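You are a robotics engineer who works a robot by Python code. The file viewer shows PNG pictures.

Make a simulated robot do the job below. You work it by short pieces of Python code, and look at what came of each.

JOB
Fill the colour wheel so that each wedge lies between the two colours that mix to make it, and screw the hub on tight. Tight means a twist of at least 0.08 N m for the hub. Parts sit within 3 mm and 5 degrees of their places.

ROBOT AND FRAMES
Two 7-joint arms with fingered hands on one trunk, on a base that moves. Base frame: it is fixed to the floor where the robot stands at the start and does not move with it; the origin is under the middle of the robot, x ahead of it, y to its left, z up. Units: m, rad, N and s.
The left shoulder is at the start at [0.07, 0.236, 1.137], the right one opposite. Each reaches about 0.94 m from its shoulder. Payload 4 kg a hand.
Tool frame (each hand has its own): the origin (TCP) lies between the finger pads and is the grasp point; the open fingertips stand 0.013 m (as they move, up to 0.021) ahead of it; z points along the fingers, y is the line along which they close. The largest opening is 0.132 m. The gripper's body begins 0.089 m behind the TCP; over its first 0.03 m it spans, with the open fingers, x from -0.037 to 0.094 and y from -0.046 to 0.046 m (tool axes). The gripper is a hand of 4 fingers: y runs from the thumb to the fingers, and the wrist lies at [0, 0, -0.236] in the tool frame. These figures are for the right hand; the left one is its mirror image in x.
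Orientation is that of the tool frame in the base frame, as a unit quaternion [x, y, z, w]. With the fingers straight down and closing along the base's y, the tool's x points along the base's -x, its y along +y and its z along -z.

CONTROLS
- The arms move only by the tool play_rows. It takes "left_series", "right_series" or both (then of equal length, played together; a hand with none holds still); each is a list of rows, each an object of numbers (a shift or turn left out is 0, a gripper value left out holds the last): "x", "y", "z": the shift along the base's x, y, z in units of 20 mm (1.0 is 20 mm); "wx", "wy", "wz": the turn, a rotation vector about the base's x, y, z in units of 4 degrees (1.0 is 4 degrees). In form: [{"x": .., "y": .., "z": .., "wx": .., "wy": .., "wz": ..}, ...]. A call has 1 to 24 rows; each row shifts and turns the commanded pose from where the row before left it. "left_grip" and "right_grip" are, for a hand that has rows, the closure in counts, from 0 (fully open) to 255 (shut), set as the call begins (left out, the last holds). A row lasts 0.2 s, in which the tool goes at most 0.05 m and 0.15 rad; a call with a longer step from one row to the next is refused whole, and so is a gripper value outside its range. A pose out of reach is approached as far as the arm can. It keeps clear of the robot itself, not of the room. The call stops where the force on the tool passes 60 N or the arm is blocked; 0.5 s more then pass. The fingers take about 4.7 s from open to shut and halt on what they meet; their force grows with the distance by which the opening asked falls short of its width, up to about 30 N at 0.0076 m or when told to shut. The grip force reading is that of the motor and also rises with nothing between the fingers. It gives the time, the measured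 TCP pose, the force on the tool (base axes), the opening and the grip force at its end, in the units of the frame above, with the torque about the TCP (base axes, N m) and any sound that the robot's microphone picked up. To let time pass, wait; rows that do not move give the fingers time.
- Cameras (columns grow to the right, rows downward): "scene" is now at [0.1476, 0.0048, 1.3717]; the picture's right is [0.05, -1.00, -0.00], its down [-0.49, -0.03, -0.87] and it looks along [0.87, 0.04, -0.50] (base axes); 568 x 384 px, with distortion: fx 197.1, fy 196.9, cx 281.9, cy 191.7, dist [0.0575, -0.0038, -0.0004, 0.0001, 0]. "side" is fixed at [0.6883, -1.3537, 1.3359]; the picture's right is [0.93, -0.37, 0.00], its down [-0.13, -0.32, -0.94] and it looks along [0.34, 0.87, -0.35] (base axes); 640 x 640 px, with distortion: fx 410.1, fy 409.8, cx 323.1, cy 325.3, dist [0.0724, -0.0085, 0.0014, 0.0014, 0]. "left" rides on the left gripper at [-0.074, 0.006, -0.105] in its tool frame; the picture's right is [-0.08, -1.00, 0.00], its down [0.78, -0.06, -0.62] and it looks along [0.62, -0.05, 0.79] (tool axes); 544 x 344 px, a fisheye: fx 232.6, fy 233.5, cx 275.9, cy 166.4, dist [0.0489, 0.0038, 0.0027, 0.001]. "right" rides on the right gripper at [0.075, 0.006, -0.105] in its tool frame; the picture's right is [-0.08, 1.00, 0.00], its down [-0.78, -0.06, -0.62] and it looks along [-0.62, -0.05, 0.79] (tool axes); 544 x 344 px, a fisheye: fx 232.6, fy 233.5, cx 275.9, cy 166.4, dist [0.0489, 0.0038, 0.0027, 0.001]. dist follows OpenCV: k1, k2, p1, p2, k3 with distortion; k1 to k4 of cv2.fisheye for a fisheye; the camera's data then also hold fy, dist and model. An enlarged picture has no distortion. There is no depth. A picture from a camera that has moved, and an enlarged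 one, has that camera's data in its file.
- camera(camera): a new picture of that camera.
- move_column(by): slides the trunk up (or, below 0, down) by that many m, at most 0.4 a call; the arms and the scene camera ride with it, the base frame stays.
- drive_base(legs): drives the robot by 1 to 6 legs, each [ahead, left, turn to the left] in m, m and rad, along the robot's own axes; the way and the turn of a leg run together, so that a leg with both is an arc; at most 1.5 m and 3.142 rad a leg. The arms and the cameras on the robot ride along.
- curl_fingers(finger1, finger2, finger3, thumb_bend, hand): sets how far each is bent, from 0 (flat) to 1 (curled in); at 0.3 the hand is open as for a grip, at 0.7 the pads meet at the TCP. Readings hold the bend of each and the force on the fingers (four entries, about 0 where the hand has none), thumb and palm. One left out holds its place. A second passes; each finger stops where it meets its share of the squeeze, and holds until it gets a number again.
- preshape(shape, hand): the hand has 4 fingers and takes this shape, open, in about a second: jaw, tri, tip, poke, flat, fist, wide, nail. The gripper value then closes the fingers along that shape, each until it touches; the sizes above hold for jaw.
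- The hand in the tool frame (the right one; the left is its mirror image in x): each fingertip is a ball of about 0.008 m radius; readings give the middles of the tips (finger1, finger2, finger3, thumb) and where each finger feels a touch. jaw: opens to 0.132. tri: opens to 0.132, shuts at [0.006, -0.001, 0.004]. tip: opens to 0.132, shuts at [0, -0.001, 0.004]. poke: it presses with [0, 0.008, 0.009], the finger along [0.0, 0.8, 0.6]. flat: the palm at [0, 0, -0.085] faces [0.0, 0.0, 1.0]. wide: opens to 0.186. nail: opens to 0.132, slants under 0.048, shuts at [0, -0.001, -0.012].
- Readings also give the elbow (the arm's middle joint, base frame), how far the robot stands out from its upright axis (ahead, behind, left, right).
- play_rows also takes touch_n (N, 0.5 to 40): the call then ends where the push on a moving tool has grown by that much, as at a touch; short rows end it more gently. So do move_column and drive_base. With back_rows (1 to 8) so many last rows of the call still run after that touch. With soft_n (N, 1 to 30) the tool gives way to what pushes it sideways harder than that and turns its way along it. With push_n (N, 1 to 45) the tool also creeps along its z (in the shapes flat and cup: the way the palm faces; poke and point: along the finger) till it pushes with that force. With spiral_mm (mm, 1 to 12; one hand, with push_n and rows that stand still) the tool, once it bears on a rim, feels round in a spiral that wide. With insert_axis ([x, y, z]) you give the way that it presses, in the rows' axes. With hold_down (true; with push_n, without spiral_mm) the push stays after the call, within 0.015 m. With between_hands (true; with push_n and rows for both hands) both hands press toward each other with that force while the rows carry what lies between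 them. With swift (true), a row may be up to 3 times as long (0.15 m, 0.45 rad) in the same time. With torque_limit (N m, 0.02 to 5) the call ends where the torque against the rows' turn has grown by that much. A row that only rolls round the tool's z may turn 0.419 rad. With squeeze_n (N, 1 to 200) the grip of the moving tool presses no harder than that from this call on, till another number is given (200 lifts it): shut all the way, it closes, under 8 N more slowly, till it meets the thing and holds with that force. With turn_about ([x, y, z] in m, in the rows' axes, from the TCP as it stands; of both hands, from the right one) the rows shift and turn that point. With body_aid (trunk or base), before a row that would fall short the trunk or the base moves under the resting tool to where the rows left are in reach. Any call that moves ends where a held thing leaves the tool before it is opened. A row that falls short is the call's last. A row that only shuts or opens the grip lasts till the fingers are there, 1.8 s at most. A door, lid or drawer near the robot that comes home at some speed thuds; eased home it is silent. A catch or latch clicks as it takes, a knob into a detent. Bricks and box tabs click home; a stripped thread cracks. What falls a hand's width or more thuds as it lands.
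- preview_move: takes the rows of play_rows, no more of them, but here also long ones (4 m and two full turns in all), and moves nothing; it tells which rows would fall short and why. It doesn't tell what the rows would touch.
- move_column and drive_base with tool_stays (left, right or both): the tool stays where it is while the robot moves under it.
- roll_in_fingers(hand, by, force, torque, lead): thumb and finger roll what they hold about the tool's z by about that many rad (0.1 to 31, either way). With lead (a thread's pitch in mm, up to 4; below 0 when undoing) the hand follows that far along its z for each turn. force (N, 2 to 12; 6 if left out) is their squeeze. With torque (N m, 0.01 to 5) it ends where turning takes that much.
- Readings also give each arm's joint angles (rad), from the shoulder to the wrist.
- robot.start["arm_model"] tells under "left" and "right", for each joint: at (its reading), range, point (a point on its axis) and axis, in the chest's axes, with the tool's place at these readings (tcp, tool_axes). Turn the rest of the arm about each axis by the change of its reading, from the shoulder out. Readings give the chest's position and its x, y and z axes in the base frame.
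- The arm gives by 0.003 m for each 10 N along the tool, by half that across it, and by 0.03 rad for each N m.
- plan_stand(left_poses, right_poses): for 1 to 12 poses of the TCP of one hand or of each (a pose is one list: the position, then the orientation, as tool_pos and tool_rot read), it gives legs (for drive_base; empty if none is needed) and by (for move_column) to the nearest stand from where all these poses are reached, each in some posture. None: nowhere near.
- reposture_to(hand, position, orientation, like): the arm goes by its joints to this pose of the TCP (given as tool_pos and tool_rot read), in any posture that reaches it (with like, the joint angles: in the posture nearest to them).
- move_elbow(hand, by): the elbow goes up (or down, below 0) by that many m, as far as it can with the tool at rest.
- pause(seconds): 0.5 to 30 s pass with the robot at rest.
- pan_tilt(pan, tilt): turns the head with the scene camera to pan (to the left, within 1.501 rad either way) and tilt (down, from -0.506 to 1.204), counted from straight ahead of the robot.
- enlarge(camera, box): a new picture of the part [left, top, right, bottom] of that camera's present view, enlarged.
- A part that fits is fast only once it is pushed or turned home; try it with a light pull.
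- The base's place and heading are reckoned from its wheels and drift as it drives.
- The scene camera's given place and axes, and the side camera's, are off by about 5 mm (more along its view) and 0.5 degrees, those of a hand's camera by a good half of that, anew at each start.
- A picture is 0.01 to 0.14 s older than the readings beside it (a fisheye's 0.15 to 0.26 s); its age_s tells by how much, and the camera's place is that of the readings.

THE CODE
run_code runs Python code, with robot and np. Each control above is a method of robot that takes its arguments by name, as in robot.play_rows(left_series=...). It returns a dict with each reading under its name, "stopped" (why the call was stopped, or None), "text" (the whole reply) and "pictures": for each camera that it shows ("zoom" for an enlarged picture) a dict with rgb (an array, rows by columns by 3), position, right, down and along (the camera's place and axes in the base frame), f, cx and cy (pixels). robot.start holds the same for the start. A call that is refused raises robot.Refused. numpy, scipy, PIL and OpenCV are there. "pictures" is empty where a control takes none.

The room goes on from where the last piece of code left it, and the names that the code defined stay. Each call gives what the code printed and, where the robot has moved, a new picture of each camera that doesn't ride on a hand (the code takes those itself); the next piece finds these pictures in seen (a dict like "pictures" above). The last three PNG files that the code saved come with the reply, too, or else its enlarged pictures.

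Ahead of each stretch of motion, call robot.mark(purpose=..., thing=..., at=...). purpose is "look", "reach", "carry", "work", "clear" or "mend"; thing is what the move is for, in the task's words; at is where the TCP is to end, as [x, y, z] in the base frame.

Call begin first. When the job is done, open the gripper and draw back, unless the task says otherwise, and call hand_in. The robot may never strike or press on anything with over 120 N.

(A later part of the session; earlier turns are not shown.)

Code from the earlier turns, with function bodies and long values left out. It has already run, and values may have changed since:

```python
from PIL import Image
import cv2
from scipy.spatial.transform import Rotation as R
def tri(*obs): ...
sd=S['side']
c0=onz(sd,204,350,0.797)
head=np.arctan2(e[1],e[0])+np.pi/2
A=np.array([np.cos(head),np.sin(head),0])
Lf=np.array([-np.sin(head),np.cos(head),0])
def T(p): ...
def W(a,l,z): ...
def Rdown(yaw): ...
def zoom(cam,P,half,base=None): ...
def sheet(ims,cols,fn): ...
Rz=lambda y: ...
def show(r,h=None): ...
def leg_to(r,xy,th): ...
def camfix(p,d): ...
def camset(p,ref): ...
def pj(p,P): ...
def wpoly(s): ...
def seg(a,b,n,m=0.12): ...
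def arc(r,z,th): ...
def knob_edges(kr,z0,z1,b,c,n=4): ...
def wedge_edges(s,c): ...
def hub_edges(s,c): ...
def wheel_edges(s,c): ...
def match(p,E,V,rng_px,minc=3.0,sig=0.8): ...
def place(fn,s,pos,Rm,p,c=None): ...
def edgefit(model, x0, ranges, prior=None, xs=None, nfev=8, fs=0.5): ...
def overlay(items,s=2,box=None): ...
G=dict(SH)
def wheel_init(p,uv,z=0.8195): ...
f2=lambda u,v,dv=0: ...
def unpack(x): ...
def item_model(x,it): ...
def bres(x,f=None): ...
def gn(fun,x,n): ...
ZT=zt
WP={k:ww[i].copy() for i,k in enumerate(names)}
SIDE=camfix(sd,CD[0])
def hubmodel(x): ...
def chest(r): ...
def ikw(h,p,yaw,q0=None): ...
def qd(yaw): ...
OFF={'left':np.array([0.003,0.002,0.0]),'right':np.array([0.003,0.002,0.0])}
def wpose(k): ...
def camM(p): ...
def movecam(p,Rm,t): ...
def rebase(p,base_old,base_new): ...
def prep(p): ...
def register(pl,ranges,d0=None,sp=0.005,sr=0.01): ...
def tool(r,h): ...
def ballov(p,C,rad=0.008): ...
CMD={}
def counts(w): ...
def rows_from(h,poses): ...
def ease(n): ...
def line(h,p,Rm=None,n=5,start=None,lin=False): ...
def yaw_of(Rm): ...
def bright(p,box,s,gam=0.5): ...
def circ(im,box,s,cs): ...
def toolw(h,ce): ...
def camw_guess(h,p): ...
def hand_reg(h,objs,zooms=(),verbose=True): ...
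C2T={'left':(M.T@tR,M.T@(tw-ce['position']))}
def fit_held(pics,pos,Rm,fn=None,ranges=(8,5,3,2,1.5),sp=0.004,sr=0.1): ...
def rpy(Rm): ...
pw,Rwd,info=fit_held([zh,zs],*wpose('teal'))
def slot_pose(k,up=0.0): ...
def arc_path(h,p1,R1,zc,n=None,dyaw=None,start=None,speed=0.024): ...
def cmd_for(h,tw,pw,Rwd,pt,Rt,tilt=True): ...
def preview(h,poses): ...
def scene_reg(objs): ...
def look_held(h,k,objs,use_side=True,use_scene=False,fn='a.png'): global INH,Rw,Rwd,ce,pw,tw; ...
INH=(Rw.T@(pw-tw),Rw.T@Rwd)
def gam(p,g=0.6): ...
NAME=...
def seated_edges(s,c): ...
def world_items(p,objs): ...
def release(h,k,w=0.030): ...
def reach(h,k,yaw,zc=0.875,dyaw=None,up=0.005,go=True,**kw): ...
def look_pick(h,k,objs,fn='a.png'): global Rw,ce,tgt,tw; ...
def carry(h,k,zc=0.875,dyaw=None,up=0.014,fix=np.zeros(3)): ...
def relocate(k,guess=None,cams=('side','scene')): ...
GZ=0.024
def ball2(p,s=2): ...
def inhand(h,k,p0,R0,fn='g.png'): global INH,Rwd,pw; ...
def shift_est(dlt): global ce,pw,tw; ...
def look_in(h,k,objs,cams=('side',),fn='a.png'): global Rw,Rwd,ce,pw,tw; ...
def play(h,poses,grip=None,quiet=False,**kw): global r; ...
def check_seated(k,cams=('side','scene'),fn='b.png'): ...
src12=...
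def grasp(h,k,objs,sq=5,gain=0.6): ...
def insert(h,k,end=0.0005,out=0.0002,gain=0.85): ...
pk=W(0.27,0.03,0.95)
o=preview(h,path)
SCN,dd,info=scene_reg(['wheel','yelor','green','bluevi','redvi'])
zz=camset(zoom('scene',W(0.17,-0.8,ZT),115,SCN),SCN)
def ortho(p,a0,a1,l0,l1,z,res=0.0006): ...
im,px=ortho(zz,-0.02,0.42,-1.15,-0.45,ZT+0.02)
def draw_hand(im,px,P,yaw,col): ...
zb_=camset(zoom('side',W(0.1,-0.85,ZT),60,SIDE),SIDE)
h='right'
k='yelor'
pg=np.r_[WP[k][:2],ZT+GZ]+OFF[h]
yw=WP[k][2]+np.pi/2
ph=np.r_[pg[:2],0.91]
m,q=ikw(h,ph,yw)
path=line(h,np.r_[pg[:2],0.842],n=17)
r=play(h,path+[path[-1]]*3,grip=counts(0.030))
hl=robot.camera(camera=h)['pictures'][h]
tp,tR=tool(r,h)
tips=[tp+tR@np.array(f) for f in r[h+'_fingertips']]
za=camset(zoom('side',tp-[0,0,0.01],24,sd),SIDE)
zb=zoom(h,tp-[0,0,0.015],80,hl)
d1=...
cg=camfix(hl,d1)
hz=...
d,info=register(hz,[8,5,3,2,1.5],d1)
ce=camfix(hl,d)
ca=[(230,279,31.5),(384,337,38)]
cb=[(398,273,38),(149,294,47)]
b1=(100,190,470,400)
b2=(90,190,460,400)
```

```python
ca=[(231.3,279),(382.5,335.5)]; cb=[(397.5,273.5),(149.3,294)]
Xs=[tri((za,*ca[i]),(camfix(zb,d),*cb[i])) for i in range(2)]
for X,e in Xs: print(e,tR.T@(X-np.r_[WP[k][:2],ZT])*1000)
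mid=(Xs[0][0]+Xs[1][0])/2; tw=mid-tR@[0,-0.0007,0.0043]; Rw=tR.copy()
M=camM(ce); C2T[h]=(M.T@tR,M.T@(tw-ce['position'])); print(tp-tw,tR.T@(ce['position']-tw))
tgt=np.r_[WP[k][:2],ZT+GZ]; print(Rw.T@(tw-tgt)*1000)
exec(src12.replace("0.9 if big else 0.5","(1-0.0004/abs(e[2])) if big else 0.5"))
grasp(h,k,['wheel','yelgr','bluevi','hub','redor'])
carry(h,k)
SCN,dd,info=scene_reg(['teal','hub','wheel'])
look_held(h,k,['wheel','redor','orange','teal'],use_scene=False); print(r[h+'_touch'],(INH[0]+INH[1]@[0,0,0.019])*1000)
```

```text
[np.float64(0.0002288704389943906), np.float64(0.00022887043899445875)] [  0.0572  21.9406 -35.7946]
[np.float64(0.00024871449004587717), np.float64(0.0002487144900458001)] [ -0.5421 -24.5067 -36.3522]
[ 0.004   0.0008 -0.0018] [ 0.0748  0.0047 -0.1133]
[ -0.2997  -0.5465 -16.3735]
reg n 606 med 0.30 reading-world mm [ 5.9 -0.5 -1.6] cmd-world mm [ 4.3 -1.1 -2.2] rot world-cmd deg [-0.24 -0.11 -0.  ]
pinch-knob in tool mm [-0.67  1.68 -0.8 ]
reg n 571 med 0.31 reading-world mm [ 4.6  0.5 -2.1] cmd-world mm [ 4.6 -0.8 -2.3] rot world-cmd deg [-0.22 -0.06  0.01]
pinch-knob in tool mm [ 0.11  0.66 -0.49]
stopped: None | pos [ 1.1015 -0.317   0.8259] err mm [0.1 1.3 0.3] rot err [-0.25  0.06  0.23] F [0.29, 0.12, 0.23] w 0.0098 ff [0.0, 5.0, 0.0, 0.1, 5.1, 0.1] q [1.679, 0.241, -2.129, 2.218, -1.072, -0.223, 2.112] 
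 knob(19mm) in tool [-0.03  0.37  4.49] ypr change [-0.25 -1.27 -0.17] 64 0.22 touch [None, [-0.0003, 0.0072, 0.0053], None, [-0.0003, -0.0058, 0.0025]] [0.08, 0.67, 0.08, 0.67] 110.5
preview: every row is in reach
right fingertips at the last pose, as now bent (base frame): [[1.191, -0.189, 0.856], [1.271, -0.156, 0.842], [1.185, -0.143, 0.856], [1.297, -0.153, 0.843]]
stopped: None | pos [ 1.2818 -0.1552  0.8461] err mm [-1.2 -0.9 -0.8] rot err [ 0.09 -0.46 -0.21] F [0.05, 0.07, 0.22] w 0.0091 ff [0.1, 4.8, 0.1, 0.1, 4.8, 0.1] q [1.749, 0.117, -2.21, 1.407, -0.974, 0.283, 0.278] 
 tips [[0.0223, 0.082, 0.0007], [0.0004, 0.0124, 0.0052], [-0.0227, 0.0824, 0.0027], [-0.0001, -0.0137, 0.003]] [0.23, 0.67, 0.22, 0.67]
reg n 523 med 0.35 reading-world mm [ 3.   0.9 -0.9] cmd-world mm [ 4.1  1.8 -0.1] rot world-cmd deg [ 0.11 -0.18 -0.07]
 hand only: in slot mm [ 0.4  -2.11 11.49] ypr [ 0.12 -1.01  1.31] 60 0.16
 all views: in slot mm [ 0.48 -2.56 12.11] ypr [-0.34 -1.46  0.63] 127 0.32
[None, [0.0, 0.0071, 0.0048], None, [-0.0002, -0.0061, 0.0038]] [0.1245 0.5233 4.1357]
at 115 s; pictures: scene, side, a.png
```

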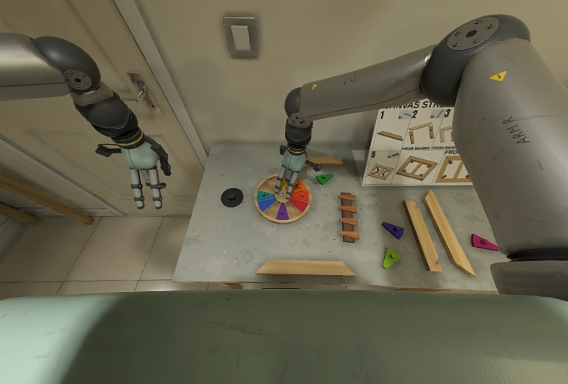

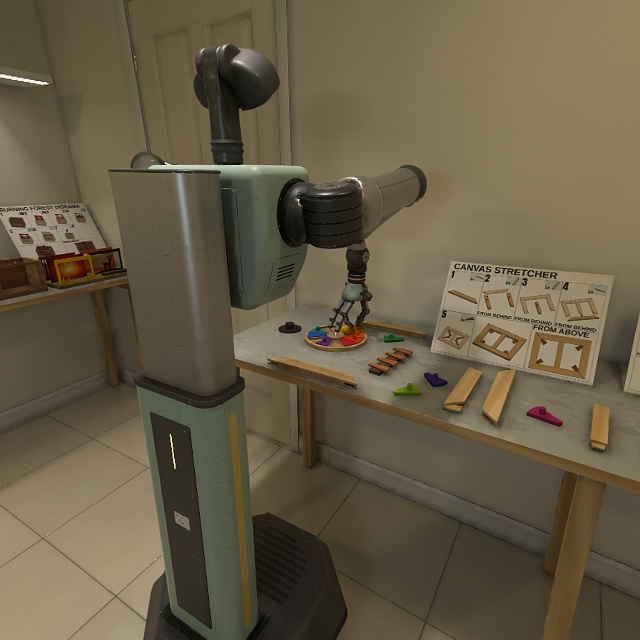

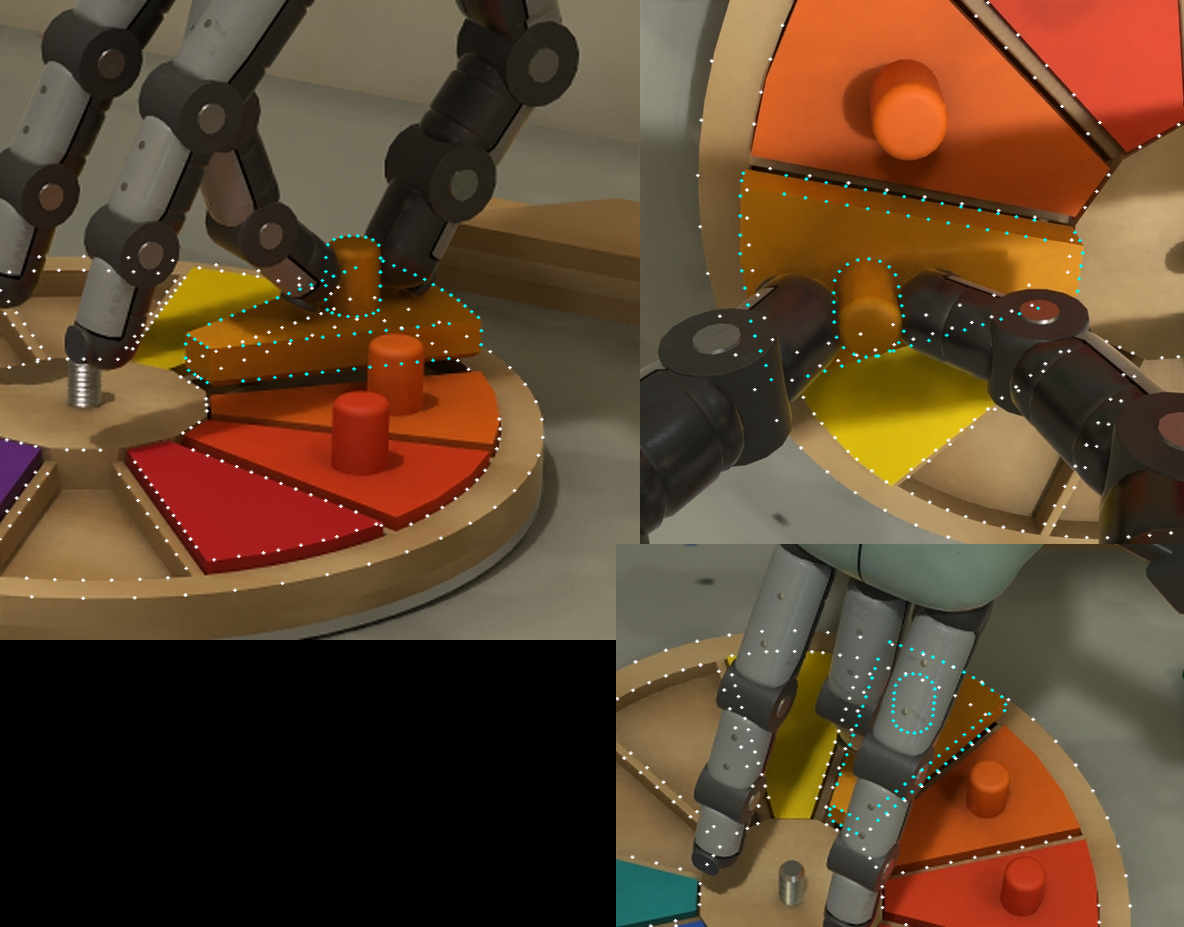

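```python
def align(h,k,up=0.0105,gain=0.8):
    sp,sR=slot_pose(k,up); e=pw-sp; e[2]=0; p1,R1=cmd_for(h,tw,pw,Rwd,sp+sR@[0.0003,0,0]+(1-gain)*e,sR)
    path=line(h,p1,R1,3); play(h,path+[path[-1]]*2,quiet=True)
align(h,k)
look_held(h,k,['wheel','redor','orange','teal'],use_scene=False)
sp,sR=slot_pose(k); e=sR.T@(pw-sp)
if np.abs(e[:2]).max()<0.0013:
    insert(h,k,gain=0.7); ok=look_in(h,k,['wheel','teal','redor','orange'],fn='c.png'); print(ok)
```

```text
reg n 518 med 0.34 reading-world mm [ 4.9  0.8 -1.3] cmd-world mm [ 4.2  0.5 -1.1] rot world-cmd deg [0.04 0.11 0.1 ]
 hand only: in slot mm [ 0.2   1.45 10.57] ypr [0.94 1.44 0.99] 60 0.2
 all views: in slot mm [ 0.39  0.94 11.18] ypr [0.33 0.25 0.06] 124 0.42
stopped: None | pos [ 1.2835 -0.1529  0.835 ] err mm [ 0.6 -0.2  0.4] rot err [-0.02  0.3  -0.04] F [0.15, 0.06, -0.18] w 0.0092 ff [0.1, 5.1, 0.0, 0.0, 5.1, 0.0] q [1.717, 0.094, -2.22, 1.335, -0.972, 0.328, 0.243] 
reg n 492 med 0.31 reading-world mm [ 4.7  0.4 -0.6] cmd-world mm [ 4.1  0.6 -1. ] rot world-cmd deg [-0.06  0.31 -0.09]
 by hand pose: in slot mm [0.12 0.06 0.41] ypr [-0.18  0.22 -0.08]
 seen: in slot mm [0.1  0.02 0.46] ypr [ 0.04  0.38 -0.25] 91 0.26
True
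at 119 s; pictures: scene, side, a.png, c.png
```

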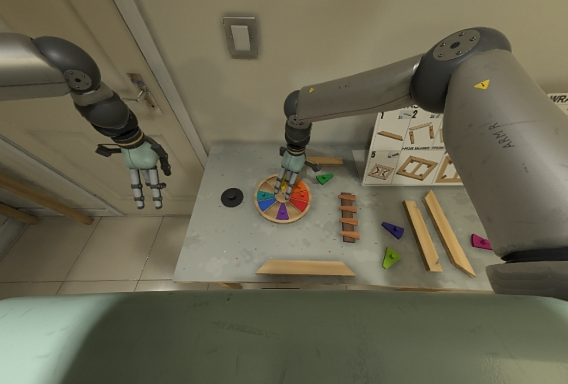

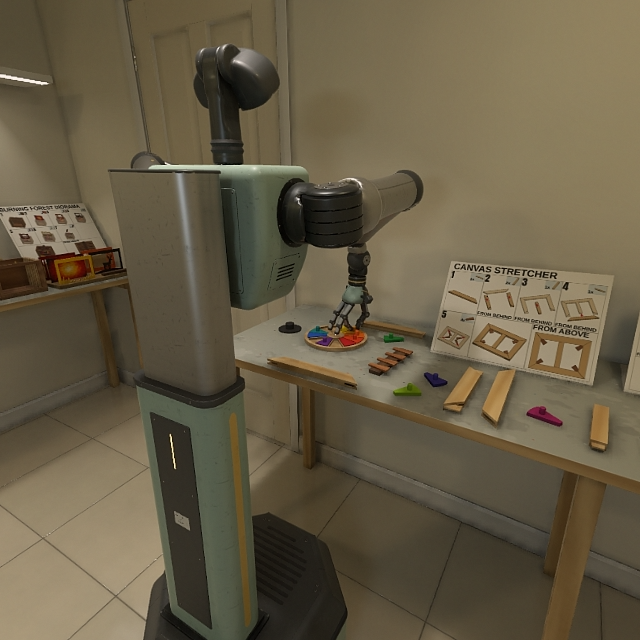

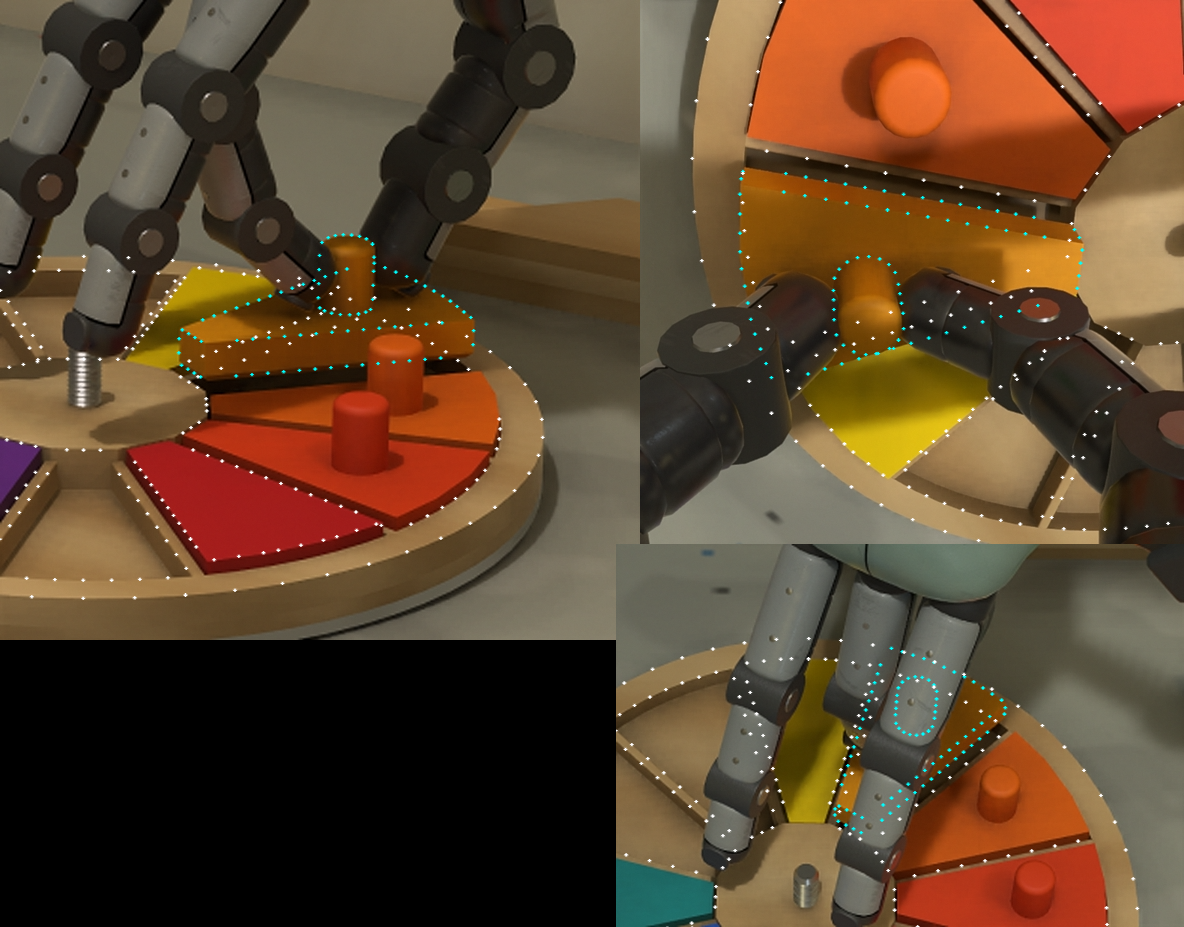

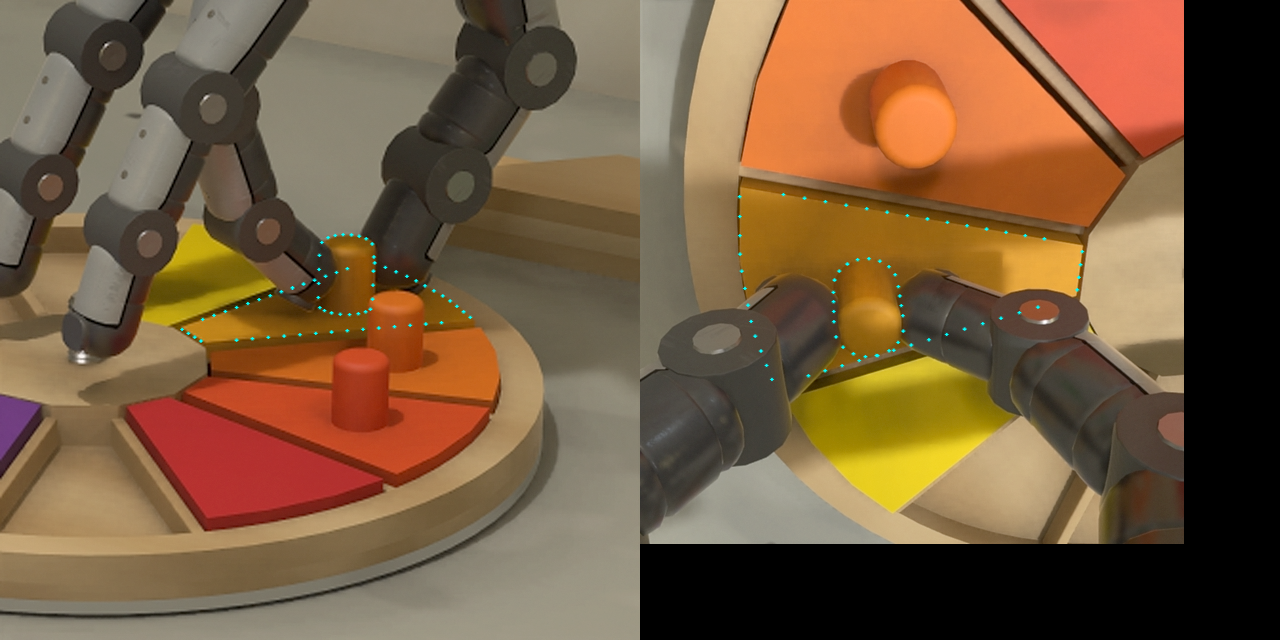

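```python
src13=r'''
def reach(h,k,yaw,zc=0.875,dyaw=None,up=0.004,tilt=0,go=True,**kw):
    Rg=Rdown(yaw)@R.from_euler('x',-tilt,degrees=True).as_matrix()
    pg=np.r_[WP[k][:2],ZT+GZ]+OFF[h]; path=arc_path(h,pg+[0,0,up],Rg,zc,dyaw=dyaw,**kw); path=path if len(path)<23 else arc_path(h,pg+[0,0,up],Rg,zc,dyaw=dyaw,n=22)
    path+=[path[-1]]*2; o=preview(h,path)
    if not go: return
    assert 'every row is in reach' in o['text']
    robot.mark(purpose='reach',thing=NAME[k],at=pg.round(4).tolist()); play(h,path)
def relax(h,f=0.5): return f*(OFF[h]-(CMD[h][0]-tw))
def grasp(h,k,objs,sq=5):
    for i in range(3):
        e=Rw.T@(tw-tgt); big=abs(e[2])>0.002
        p1=CMD[h][0]+((tgt-tw)+relax(h) if big else 0.5*(tgt-tw))
        play(h,line(h,p1,n=3 if big else 1)+line(h,p1,n=1)*2,grip=counts(0.021),quiet=True)
        look_pick(h,k,objs); e=Rw.T@(tw-tgt)
        if abs(e[0])<0.0006 and abs(e[1])<0.0015 and abs(e[2])<0.0011: break
    else: raise Exception('not centred')
    play(h,[CMD[h]],grip=255,squeeze_n=sq); kx,info=inhand(h,k,*wpose(k),fn=None); f=r[h+'_finger forces']
    ok=f[1]>2.5 and f[4]>2.5 and abs(kx[0])<1.2 and abs(r[h+'_touch'][1][0]+r[h+'_touch'][3][0])<0.0022 and info['n']>40
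    if not ok: inhand(h,k,*wpose(k)); raise Exception('doubtful hold')
def insert(h,k,end=0.0005,out=0.0002,f=0.35):
    sp,sR=slot_pose(k); p1,R1=cmd_for(h,tw,pw,Rwd,sp,sR); p1=p1+relax(h,f)
    path=line(h,p1+sR@[out+0.0003,0,0.0098],R1,3,lin=True); path+=line(h,p1+sR@[out+0.0003,0,0.0083],R1,1,start=path[-1])
    path+=line(h,p1+sR@[out-0.0001,0,0.0068],R1,1,start=path[-1]); path+=line(h,p1+sR@[out-0.0001,0,end],R1,5,start=path[-1],lin=True); path+=[path[-1]]*2
    play(h,path,touch_n=2.5)
'''
exec(src13)
OFF[h]=np.array([0.0042,0.0005,-0.0012]); GZ=0.0245
release(h,k,w=0.027); k='green'
reach(h,k,WP[k][2]-np.pi/2,tilt=4)
look_pick(h,k,['wheel','redor','orange','yelor'])
```

```text
stopped: None | pos [ 1.2835 -0.1528  0.8352] err mm [ 0.6 -0.1  0.6] rot err [-0.02  0.3  -0.04] F [-0.04, 0.0, -0.15] w 0.0249 ff [0.0, 0.0, 0.0, 0.1, 0.1, 0.0] q [1.717, 0.094, -2.22, 1.335, -0.972, 0.328, 0.243] 
preview: every row is in reach
right fingertips at the last pose, as now bent (base frame): [[1.28, -0.214, 0.848], [1.362, -0.228, 0.826], [1.307, -0.176, 0.842], [1.402, -0.247, 0.825]]
stopped: None | pos [ 1.3822 -0.2379  0.8298] err mm [ 1.1 -0.4 -1. ] rot err [-0.18 -0.05 -0.02] F [0.13, -0.12, 0.19] w 0.0256 ff [0.0, 0.0, 0.0, 0.0, 0.1, 0.0] q [1.689, 0.396, -2.185, 1.365, -0.997, 0.274, 0.541] 
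reg n 494 med 0.25 reading-world mm [ 3.4 -0.6 -2.2] cmd-world mm [ 2.3 -0.2 -1.2] rot world-cmd deg [-0.28 -0.02 -0.06]
pinch-knob in tool mm [-1.49 -1.15 -4.1 ]
at 123 s; pictures: scene, side, a.png
```

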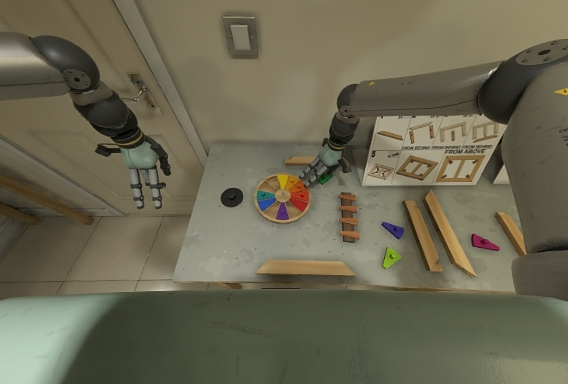

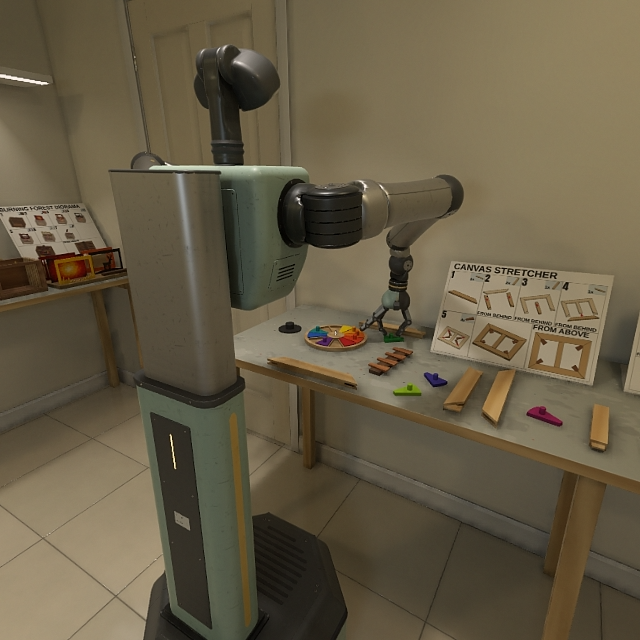

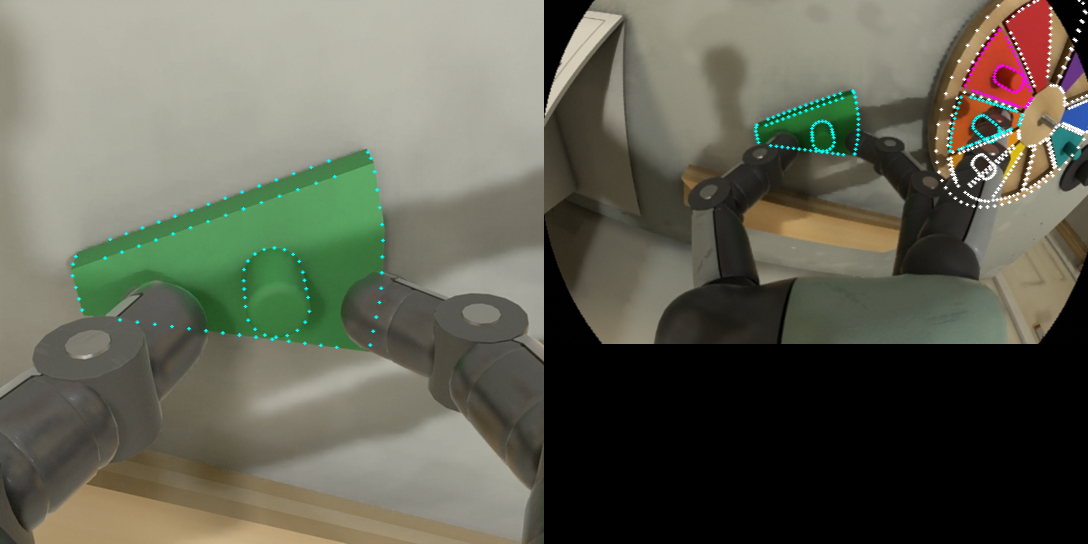

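```python
grasp(h,k,['wheel','redor','orange','yelor'])
carry(h,k,fix=relax(h,0.9),up=0.013)
SCN,dd,info=scene_reg(['violet','hub','wheel'])
look_held(h,k,['wheel','yelor','orange','teal','hub'],use_scene=False); print(r[h+'_touch'],(INH[0]+INH[1]@[0,0,0.019])*1000)
```

```text
reg n 511 med 0.28 reading-world mm [ 4.5  0.7 -1.3] cmd-world mm [ 3.3 -0.2 -1.8] rot world-cmd deg [-0.23 -0.03  0.02]
pinch-knob in tool mm [-0.26  0.22 -0.57]
stopped: None | pos [ 1.3813 -0.2369  0.8273] err mm [1.2 1.  0.5] rot err [-0.18 -0.05 -0.02] F [-0.02, -0.24, 0.23] w 0.0092 ff [0.0, 4.3, 0.0, 0.0, 4.4, 0.1] q [1.684, 0.396, -2.183, 1.367, -0.993, 0.267, 0.543] 
 knob(19mm) in tool [ 1.11 -1.42  3.53] ypr change [ 1.1  -2.23  1.05] 70 0.27 touch [None, [0.0004, 0.0046, 0.0049], None, [0.001, -0.007, 0.0042]] [0.08, 0.68, 0.08, 0.66] 125.3
preview: every row is in reach
right fingertips at the last pose, as now bent (base frame): [[1.17, 0.003, 0.854], [1.202, -0.077, 0.841], [1.216, 0.009, 0.856], [1.205, -0.103, 0.842]]
stopped: None | pos [ 1.2038 -0.0884  0.8451] err mm [ 1.1  0.3 -1. ] rot err [ 0.01 -0.27  0.31] F [0.11, -0.09, -0.22] w 0.0078 ff [0.0, 4.6, 0.1, 0.0, 4.6, 0.0] q [1.573, -0.03, -1.899, 1.265, -1.23, 0.063, 1.864] 
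 tips [[0.0233, 0.0861, 0.0007], [0.0, 0.0112, 0.0057], [-0.0233, 0.0819, 0.0007], [0.0001, -0.0145, 0.0038]] [0.17, 0.68, 0.22, 0.67]
reg n 567 med 0.32 reading-world mm [ 5.3  0.  -2.3] cmd-world mm [ 4.2 -0.2 -1.3] rot world-cmd deg [ 0.01 -0.27  0.3 ]
 hand only: in slot mm [ 0.69  0.36 11.77] ypr [0.52 0.72 2.94] 66 0.29
 all views: in slot mm [ 0.71  0.21 11.6 ] ypr [0.63 0.43 2.7 ] 106 0.39
[None, [0.0012, 0.0051, 0.0052], None, [0.0021, -0.0071, 0.0042]] [ 0.4977 -1.2612  5.0539]
at 129 s; pictures: scene, side, a.png
```

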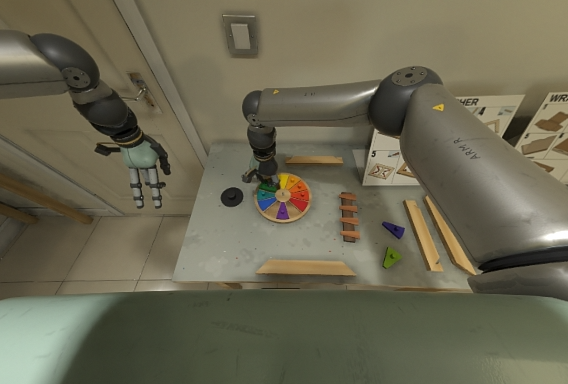

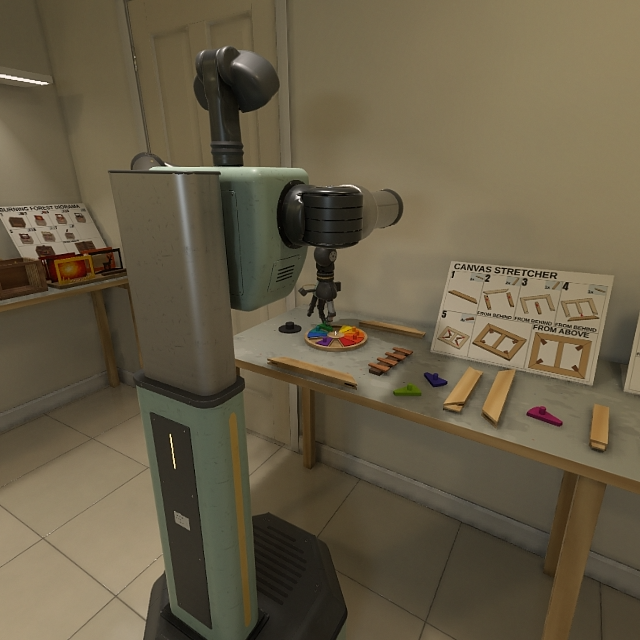

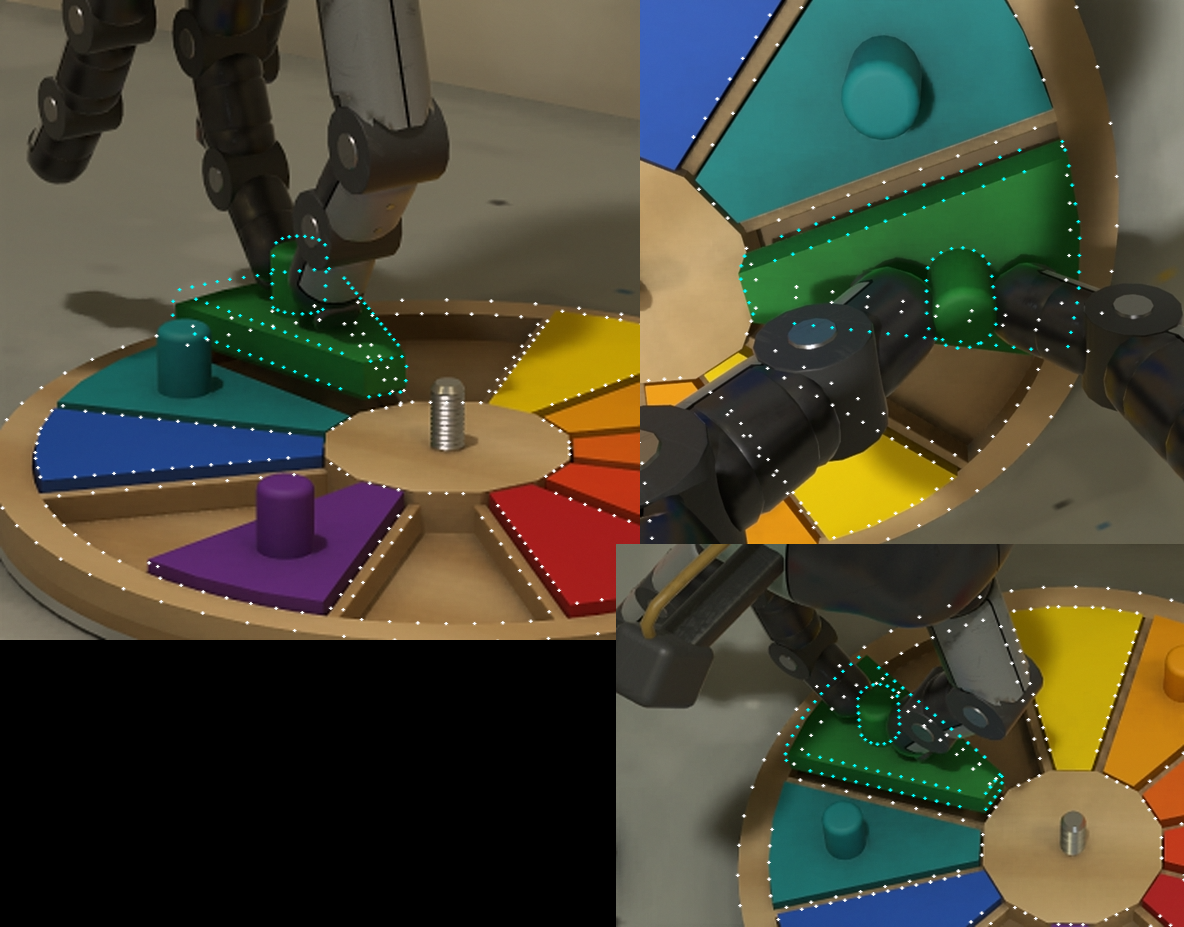

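```python
sp,sR=slot_pose(k); c=pw+Rwd@[-0.008,0,0.008]
zh=camset(zoom(h,c,80,ce),ce); zs=camset(zoom('side',c,18,SIDE),SIDE); zc=camset(zoom('scene',c,20,SCN),SCN)
res={}
for nm,pics in dict(sc=[zs,zc],hand=[zh],all=[zs,zc,zh],c=[zc]).items():
  for roll in (-5,-2,0,2):
    R0=Rwd@R.from_euler('x',roll,degrees=True).as_matrix(); p0=pw+Rwd@[0,0,0.012]-R0@[0,0,0.012]
    p1,R1,i1=fit_held(pics,p0,R0,ranges=(10,8,5,3,2,1.5)); print(nm,roll,(sR.T@(p1-sp)*1000).round(2),'ypr',rpy(sR.T@R1),i1['n'],round(i1['med'],2),'knob in tool',(Rw.T@(p1+R1@[0,0,0.019]-tw)*1000).round(2))
    if nm not in res or i1['n']>res[nm][2]: res[nm]=(p1,R1,i1['n'])
p1,R1,_=res['sc']
overlay([(gam(zs),*place(wedge_edges,G,p1,R1,zs))],2,(200,350,1080,950)).save('a.png')
overlay([(gam(zc),*place(wedge_edges,G,p1,R1,zc))],2,(200,100,1000,700)).save('b.png')
overlay([(gam(zh),*place(wedge_edges,G,p1,R1,zh))],2,(100,200,1000,850)).save('c.png')
```

```text
sc -5 [-0.26 -0.45 10.6 ] ypr [-0.7   2.36 -1.61] 144 0.28 knob in tool [ 1.28 -1.65  6.02]
sc -2 [-0.26 -0.45 10.6 ] ypr [-0.7   2.36 -1.6 ] 144 0.28 knob in tool [ 1.28 -1.65  6.02]
sc 0 [-0.27 -0.44 10.6 ] ypr [-0.7   2.36 -1.6 ] 144 0.28 knob in tool [ 1.28 -1.65  6.02]
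sc 2 [-0.27 -0.44 10.6 ] ypr [-0.7   2.36 -1.6 ] 144 0.28 knob in tool [ 1.28 -1.65  6.02]
hand -5 [ 0.6   0.48 12.08] ypr [0.38 1.06 2.79] 68 0.22 knob in tool [ 0.73 -1.16  4.58]
hand -2 [ 0.6   0.47 12.07] ypr [0.38 1.05 2.78] 68 0.21 knob in tool [ 0.73 -1.16  4.58]
hand 0 [ 0.57  0.3  11.63] ypr [0.12 1.7  2.72] 64 0.21 knob in tool [ 0.58 -0.99  5.04]
hand 2 [ 0.57  0.3  11.63] ypr [0.13 1.69 2.73] 64 0.21 knob in tool [ 0.58 -0.99  5.03]
all -5 [-0.01 -0.75 10.57] ypr [-0.56  1.84 -2.48] 179 0.45 knob in tool [ 1.28 -1.56  6.06]
all -2 [-0.01 -0.75 10.57] ypr [-0.55  1.83 -2.49] 179 0.45 knob in tool [ 1.27 -1.56  6.06]
all 0 [-0.01 -0.75 10.57] ypr [-0.55  1.83 -2.48] 179 0.45 knob in tool [ 1.27 -1.56  6.06]
all 2 [-0.01 -0.75 10.57] ypr [-0.55  1.84 -2.48] 179 0.45 knob in tool [ 1.27 -1.56  6.06]
c -5 [ 1.09 -1.97  7.89] ypr [-0.21  1.47 -2.04] 77 0.21 knob in tool [-0.02 -0.65  8.79]
c -2 [ 1.08 -1.96  7.91] ypr [-0.21  1.47 -2.03] 77 0.21 knob in tool [-0.01 -0.66  8.77]
c 0 [ 1.08 -1.95  7.92] ypr [-0.21  1.47 -2.02] 77 0.21 knob in tool [-0.   -0.66  8.76]
c 2 [ 1.07 -1.94  7.93] ypr [-0.21  1.48 -2.01] 77 0.21 knob in tool [ 0.   -0.67  8.75]
at 129 s; pictures: a.png, b.png, c.png
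```

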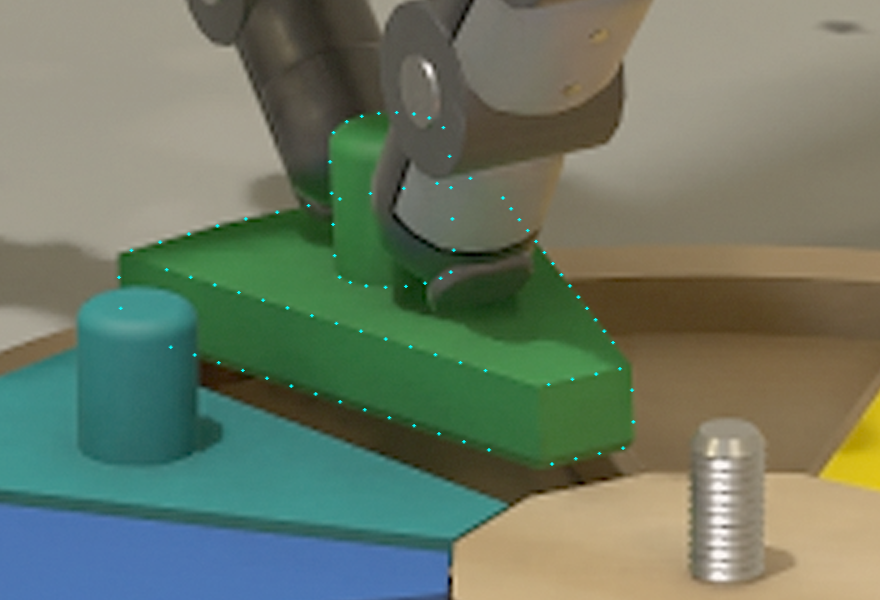

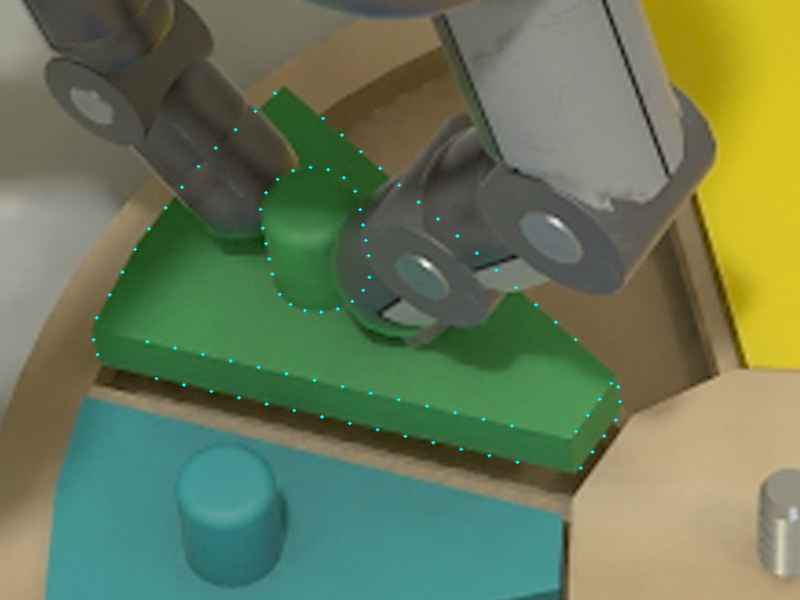

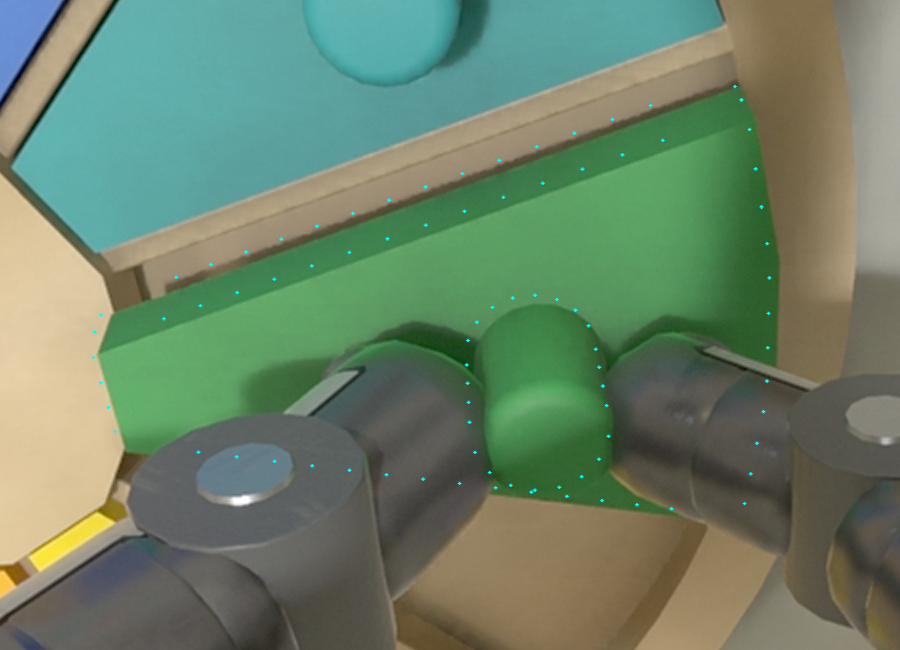

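```python
p0=CMD[h][0]; Rc=CMD[h][1]
path=[(p0+sR@[0.0005,0.0,-0.004],Rc),(p0+sR@[0.0003,0.0,-0.0075],Rc),(p0+sR@[0.0002,0,-0.010],Rc)]
play(h,path+[path[-1]]*2,squeeze_n=3); print(r.get(h+'_touch'))
ok=look_in(h,k,['wheel','teal','yelor','orange'],fn='c.png'); print(ok)
SCN,dd,info=scene_reg(['violet','hub','wheel']); WPg=WP[k].copy(); check_seated(k)
```

```text
stopped: None | pos [ 1.202  -0.0884  0.8349] err mm [-0.6  0.1 -1.2] rot err [-0.   -0.15  0.43] F [0.04, -0.29, 0.05] w 0.0073 ff [0.0, 3.3, 0.1, 0.0, 3.6, 0.1] q [1.555, -0.038, -1.909, 1.246, -1.218, 0.056, 1.854] 
[None, [0.001, 0.0057, 0.005], None, [0.0, -0.0073, 0.0039]]
reg n 555 med 0.32 reading-world mm [ 4.6 -0.1 -2.2] cmd-world mm [ 5.3 -0.2 -1.1] rot world-cmd deg [-0.04 -0.42  0.46]
 by hand pose: in slot mm [0.93 1.25 1.32] ypr [0.8  0.5  2.56]
 seen: in slot mm [0.75 0.23 0.82] ypr [-0.28  1.88 -0.75] 99 0.2
True
green in slot mm [0.48 0.33 0.85] ypr [-0.4   1.93 -0.55] 106 0.16
at 130 s; pictures: scene, side, c.png, b.png
```

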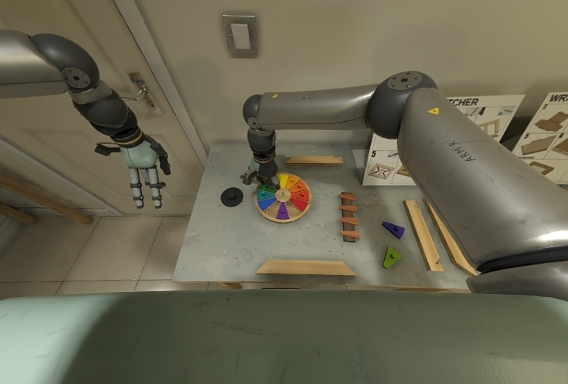

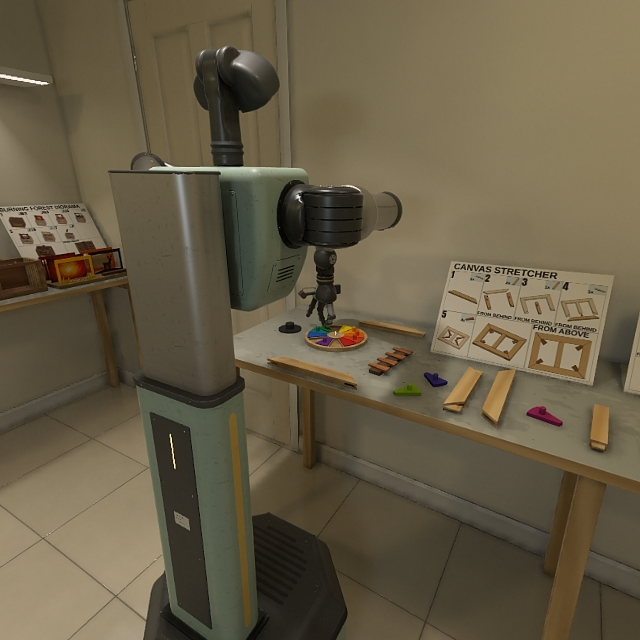

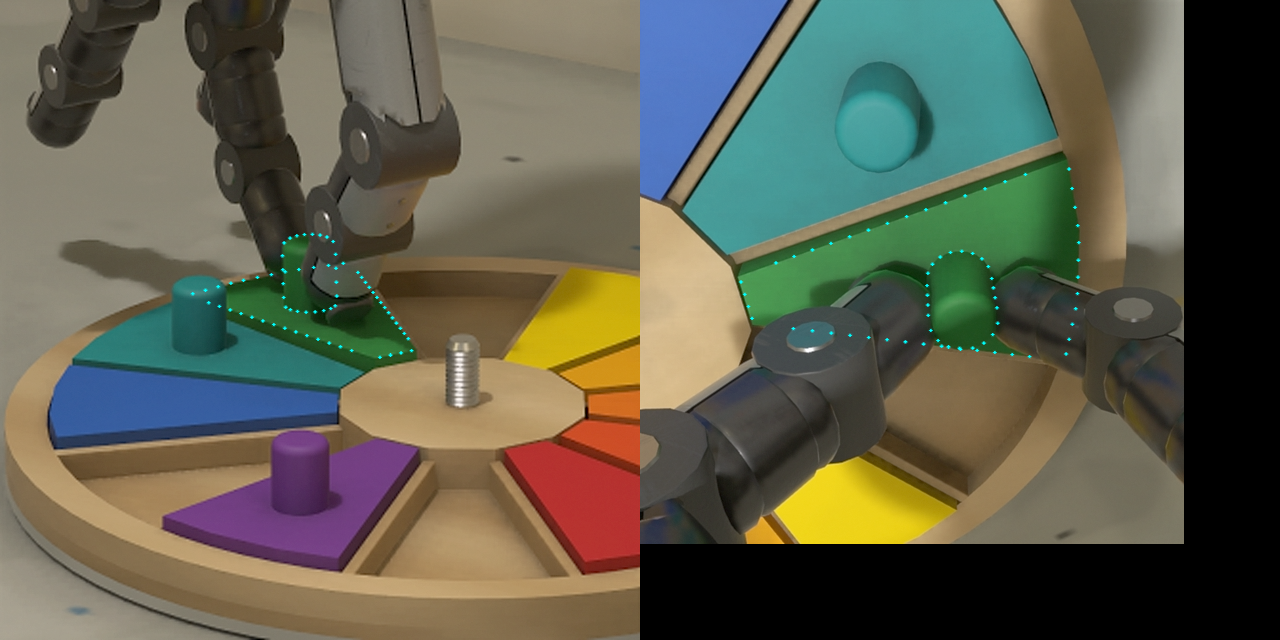

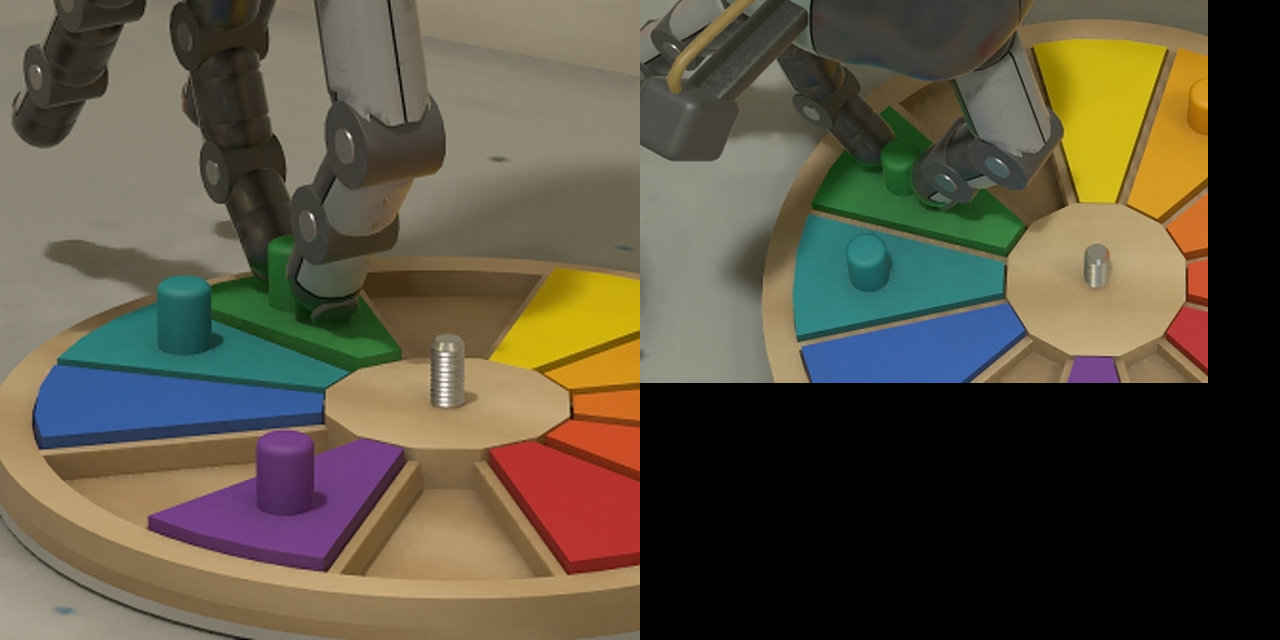

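```python
GZ=0.0238; OFF[h]=np.array([0.0042,0.0002,-0.0015])
release(h,k,w=0.027); k='yelgr'
reach(h,k,WP[k][2]+np.pi/2)
look_pick(h,k,['wheel','bluevi'])
SCN,dd,info=scene_reg(['violet','hub','wheel']); check_seated('yelor',fn=None); check_seated('green')
```

```text
stopped: None | pos [ 1.2019 -0.0882  0.835 ] err mm [-0.7  0.3 -1.1] rot err [ 0.   -0.15  0.31] F [0.15, -0.12, 0.12] w 0.0265 ff [0.1, 0.0, 0.0, 0.1, 0.0, 0.0] q [1.555, -0.038, -1.908, 1.246, -1.218, 0.056, 1.854] 
preview: every row is in reach
right fingertips at the last pose, as now bent (base frame): [[1.144, -0.574, 0.839], [1.226, -0.56, 0.824], [1.148, -0.528, 0.841], [1.27, -0.565, 0.825]]
stopped: None | pos [ 1.2472 -0.5636  0.829 ] err mm [ 1.2 -1.1 -0.8] rot err [ 0.    0.   -0.04] F [0.31, 0.31, 0.06] w 0.0265 ff [0.0, 0.0, 0.0, 0.0, 0.0, 0.1] q [1.726, 1.396, -2.241, 2.395, -1.182, -0.353, 0.117] 
reg n 220 med 0.29 reading-world mm [ 1.4  0.6 -1.4] cmd-world mm [ 0.2  1.7 -0.6] rot world-cmd deg [-0.08  0.01  0.1 ]
pinch-knob in tool mm [ 1.05 -4.12 -3.09]
yelor in slot mm [0.57 0.23 0.04] ypr [0.07 0.11 0.14] 128 0.16
green in slot mm [ 0.78  0.28 -0.18] ypr [-0.22 -0.24  0.08] 128 0.17
at 137 s; pictures: scene, side, a.png, b.png
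```

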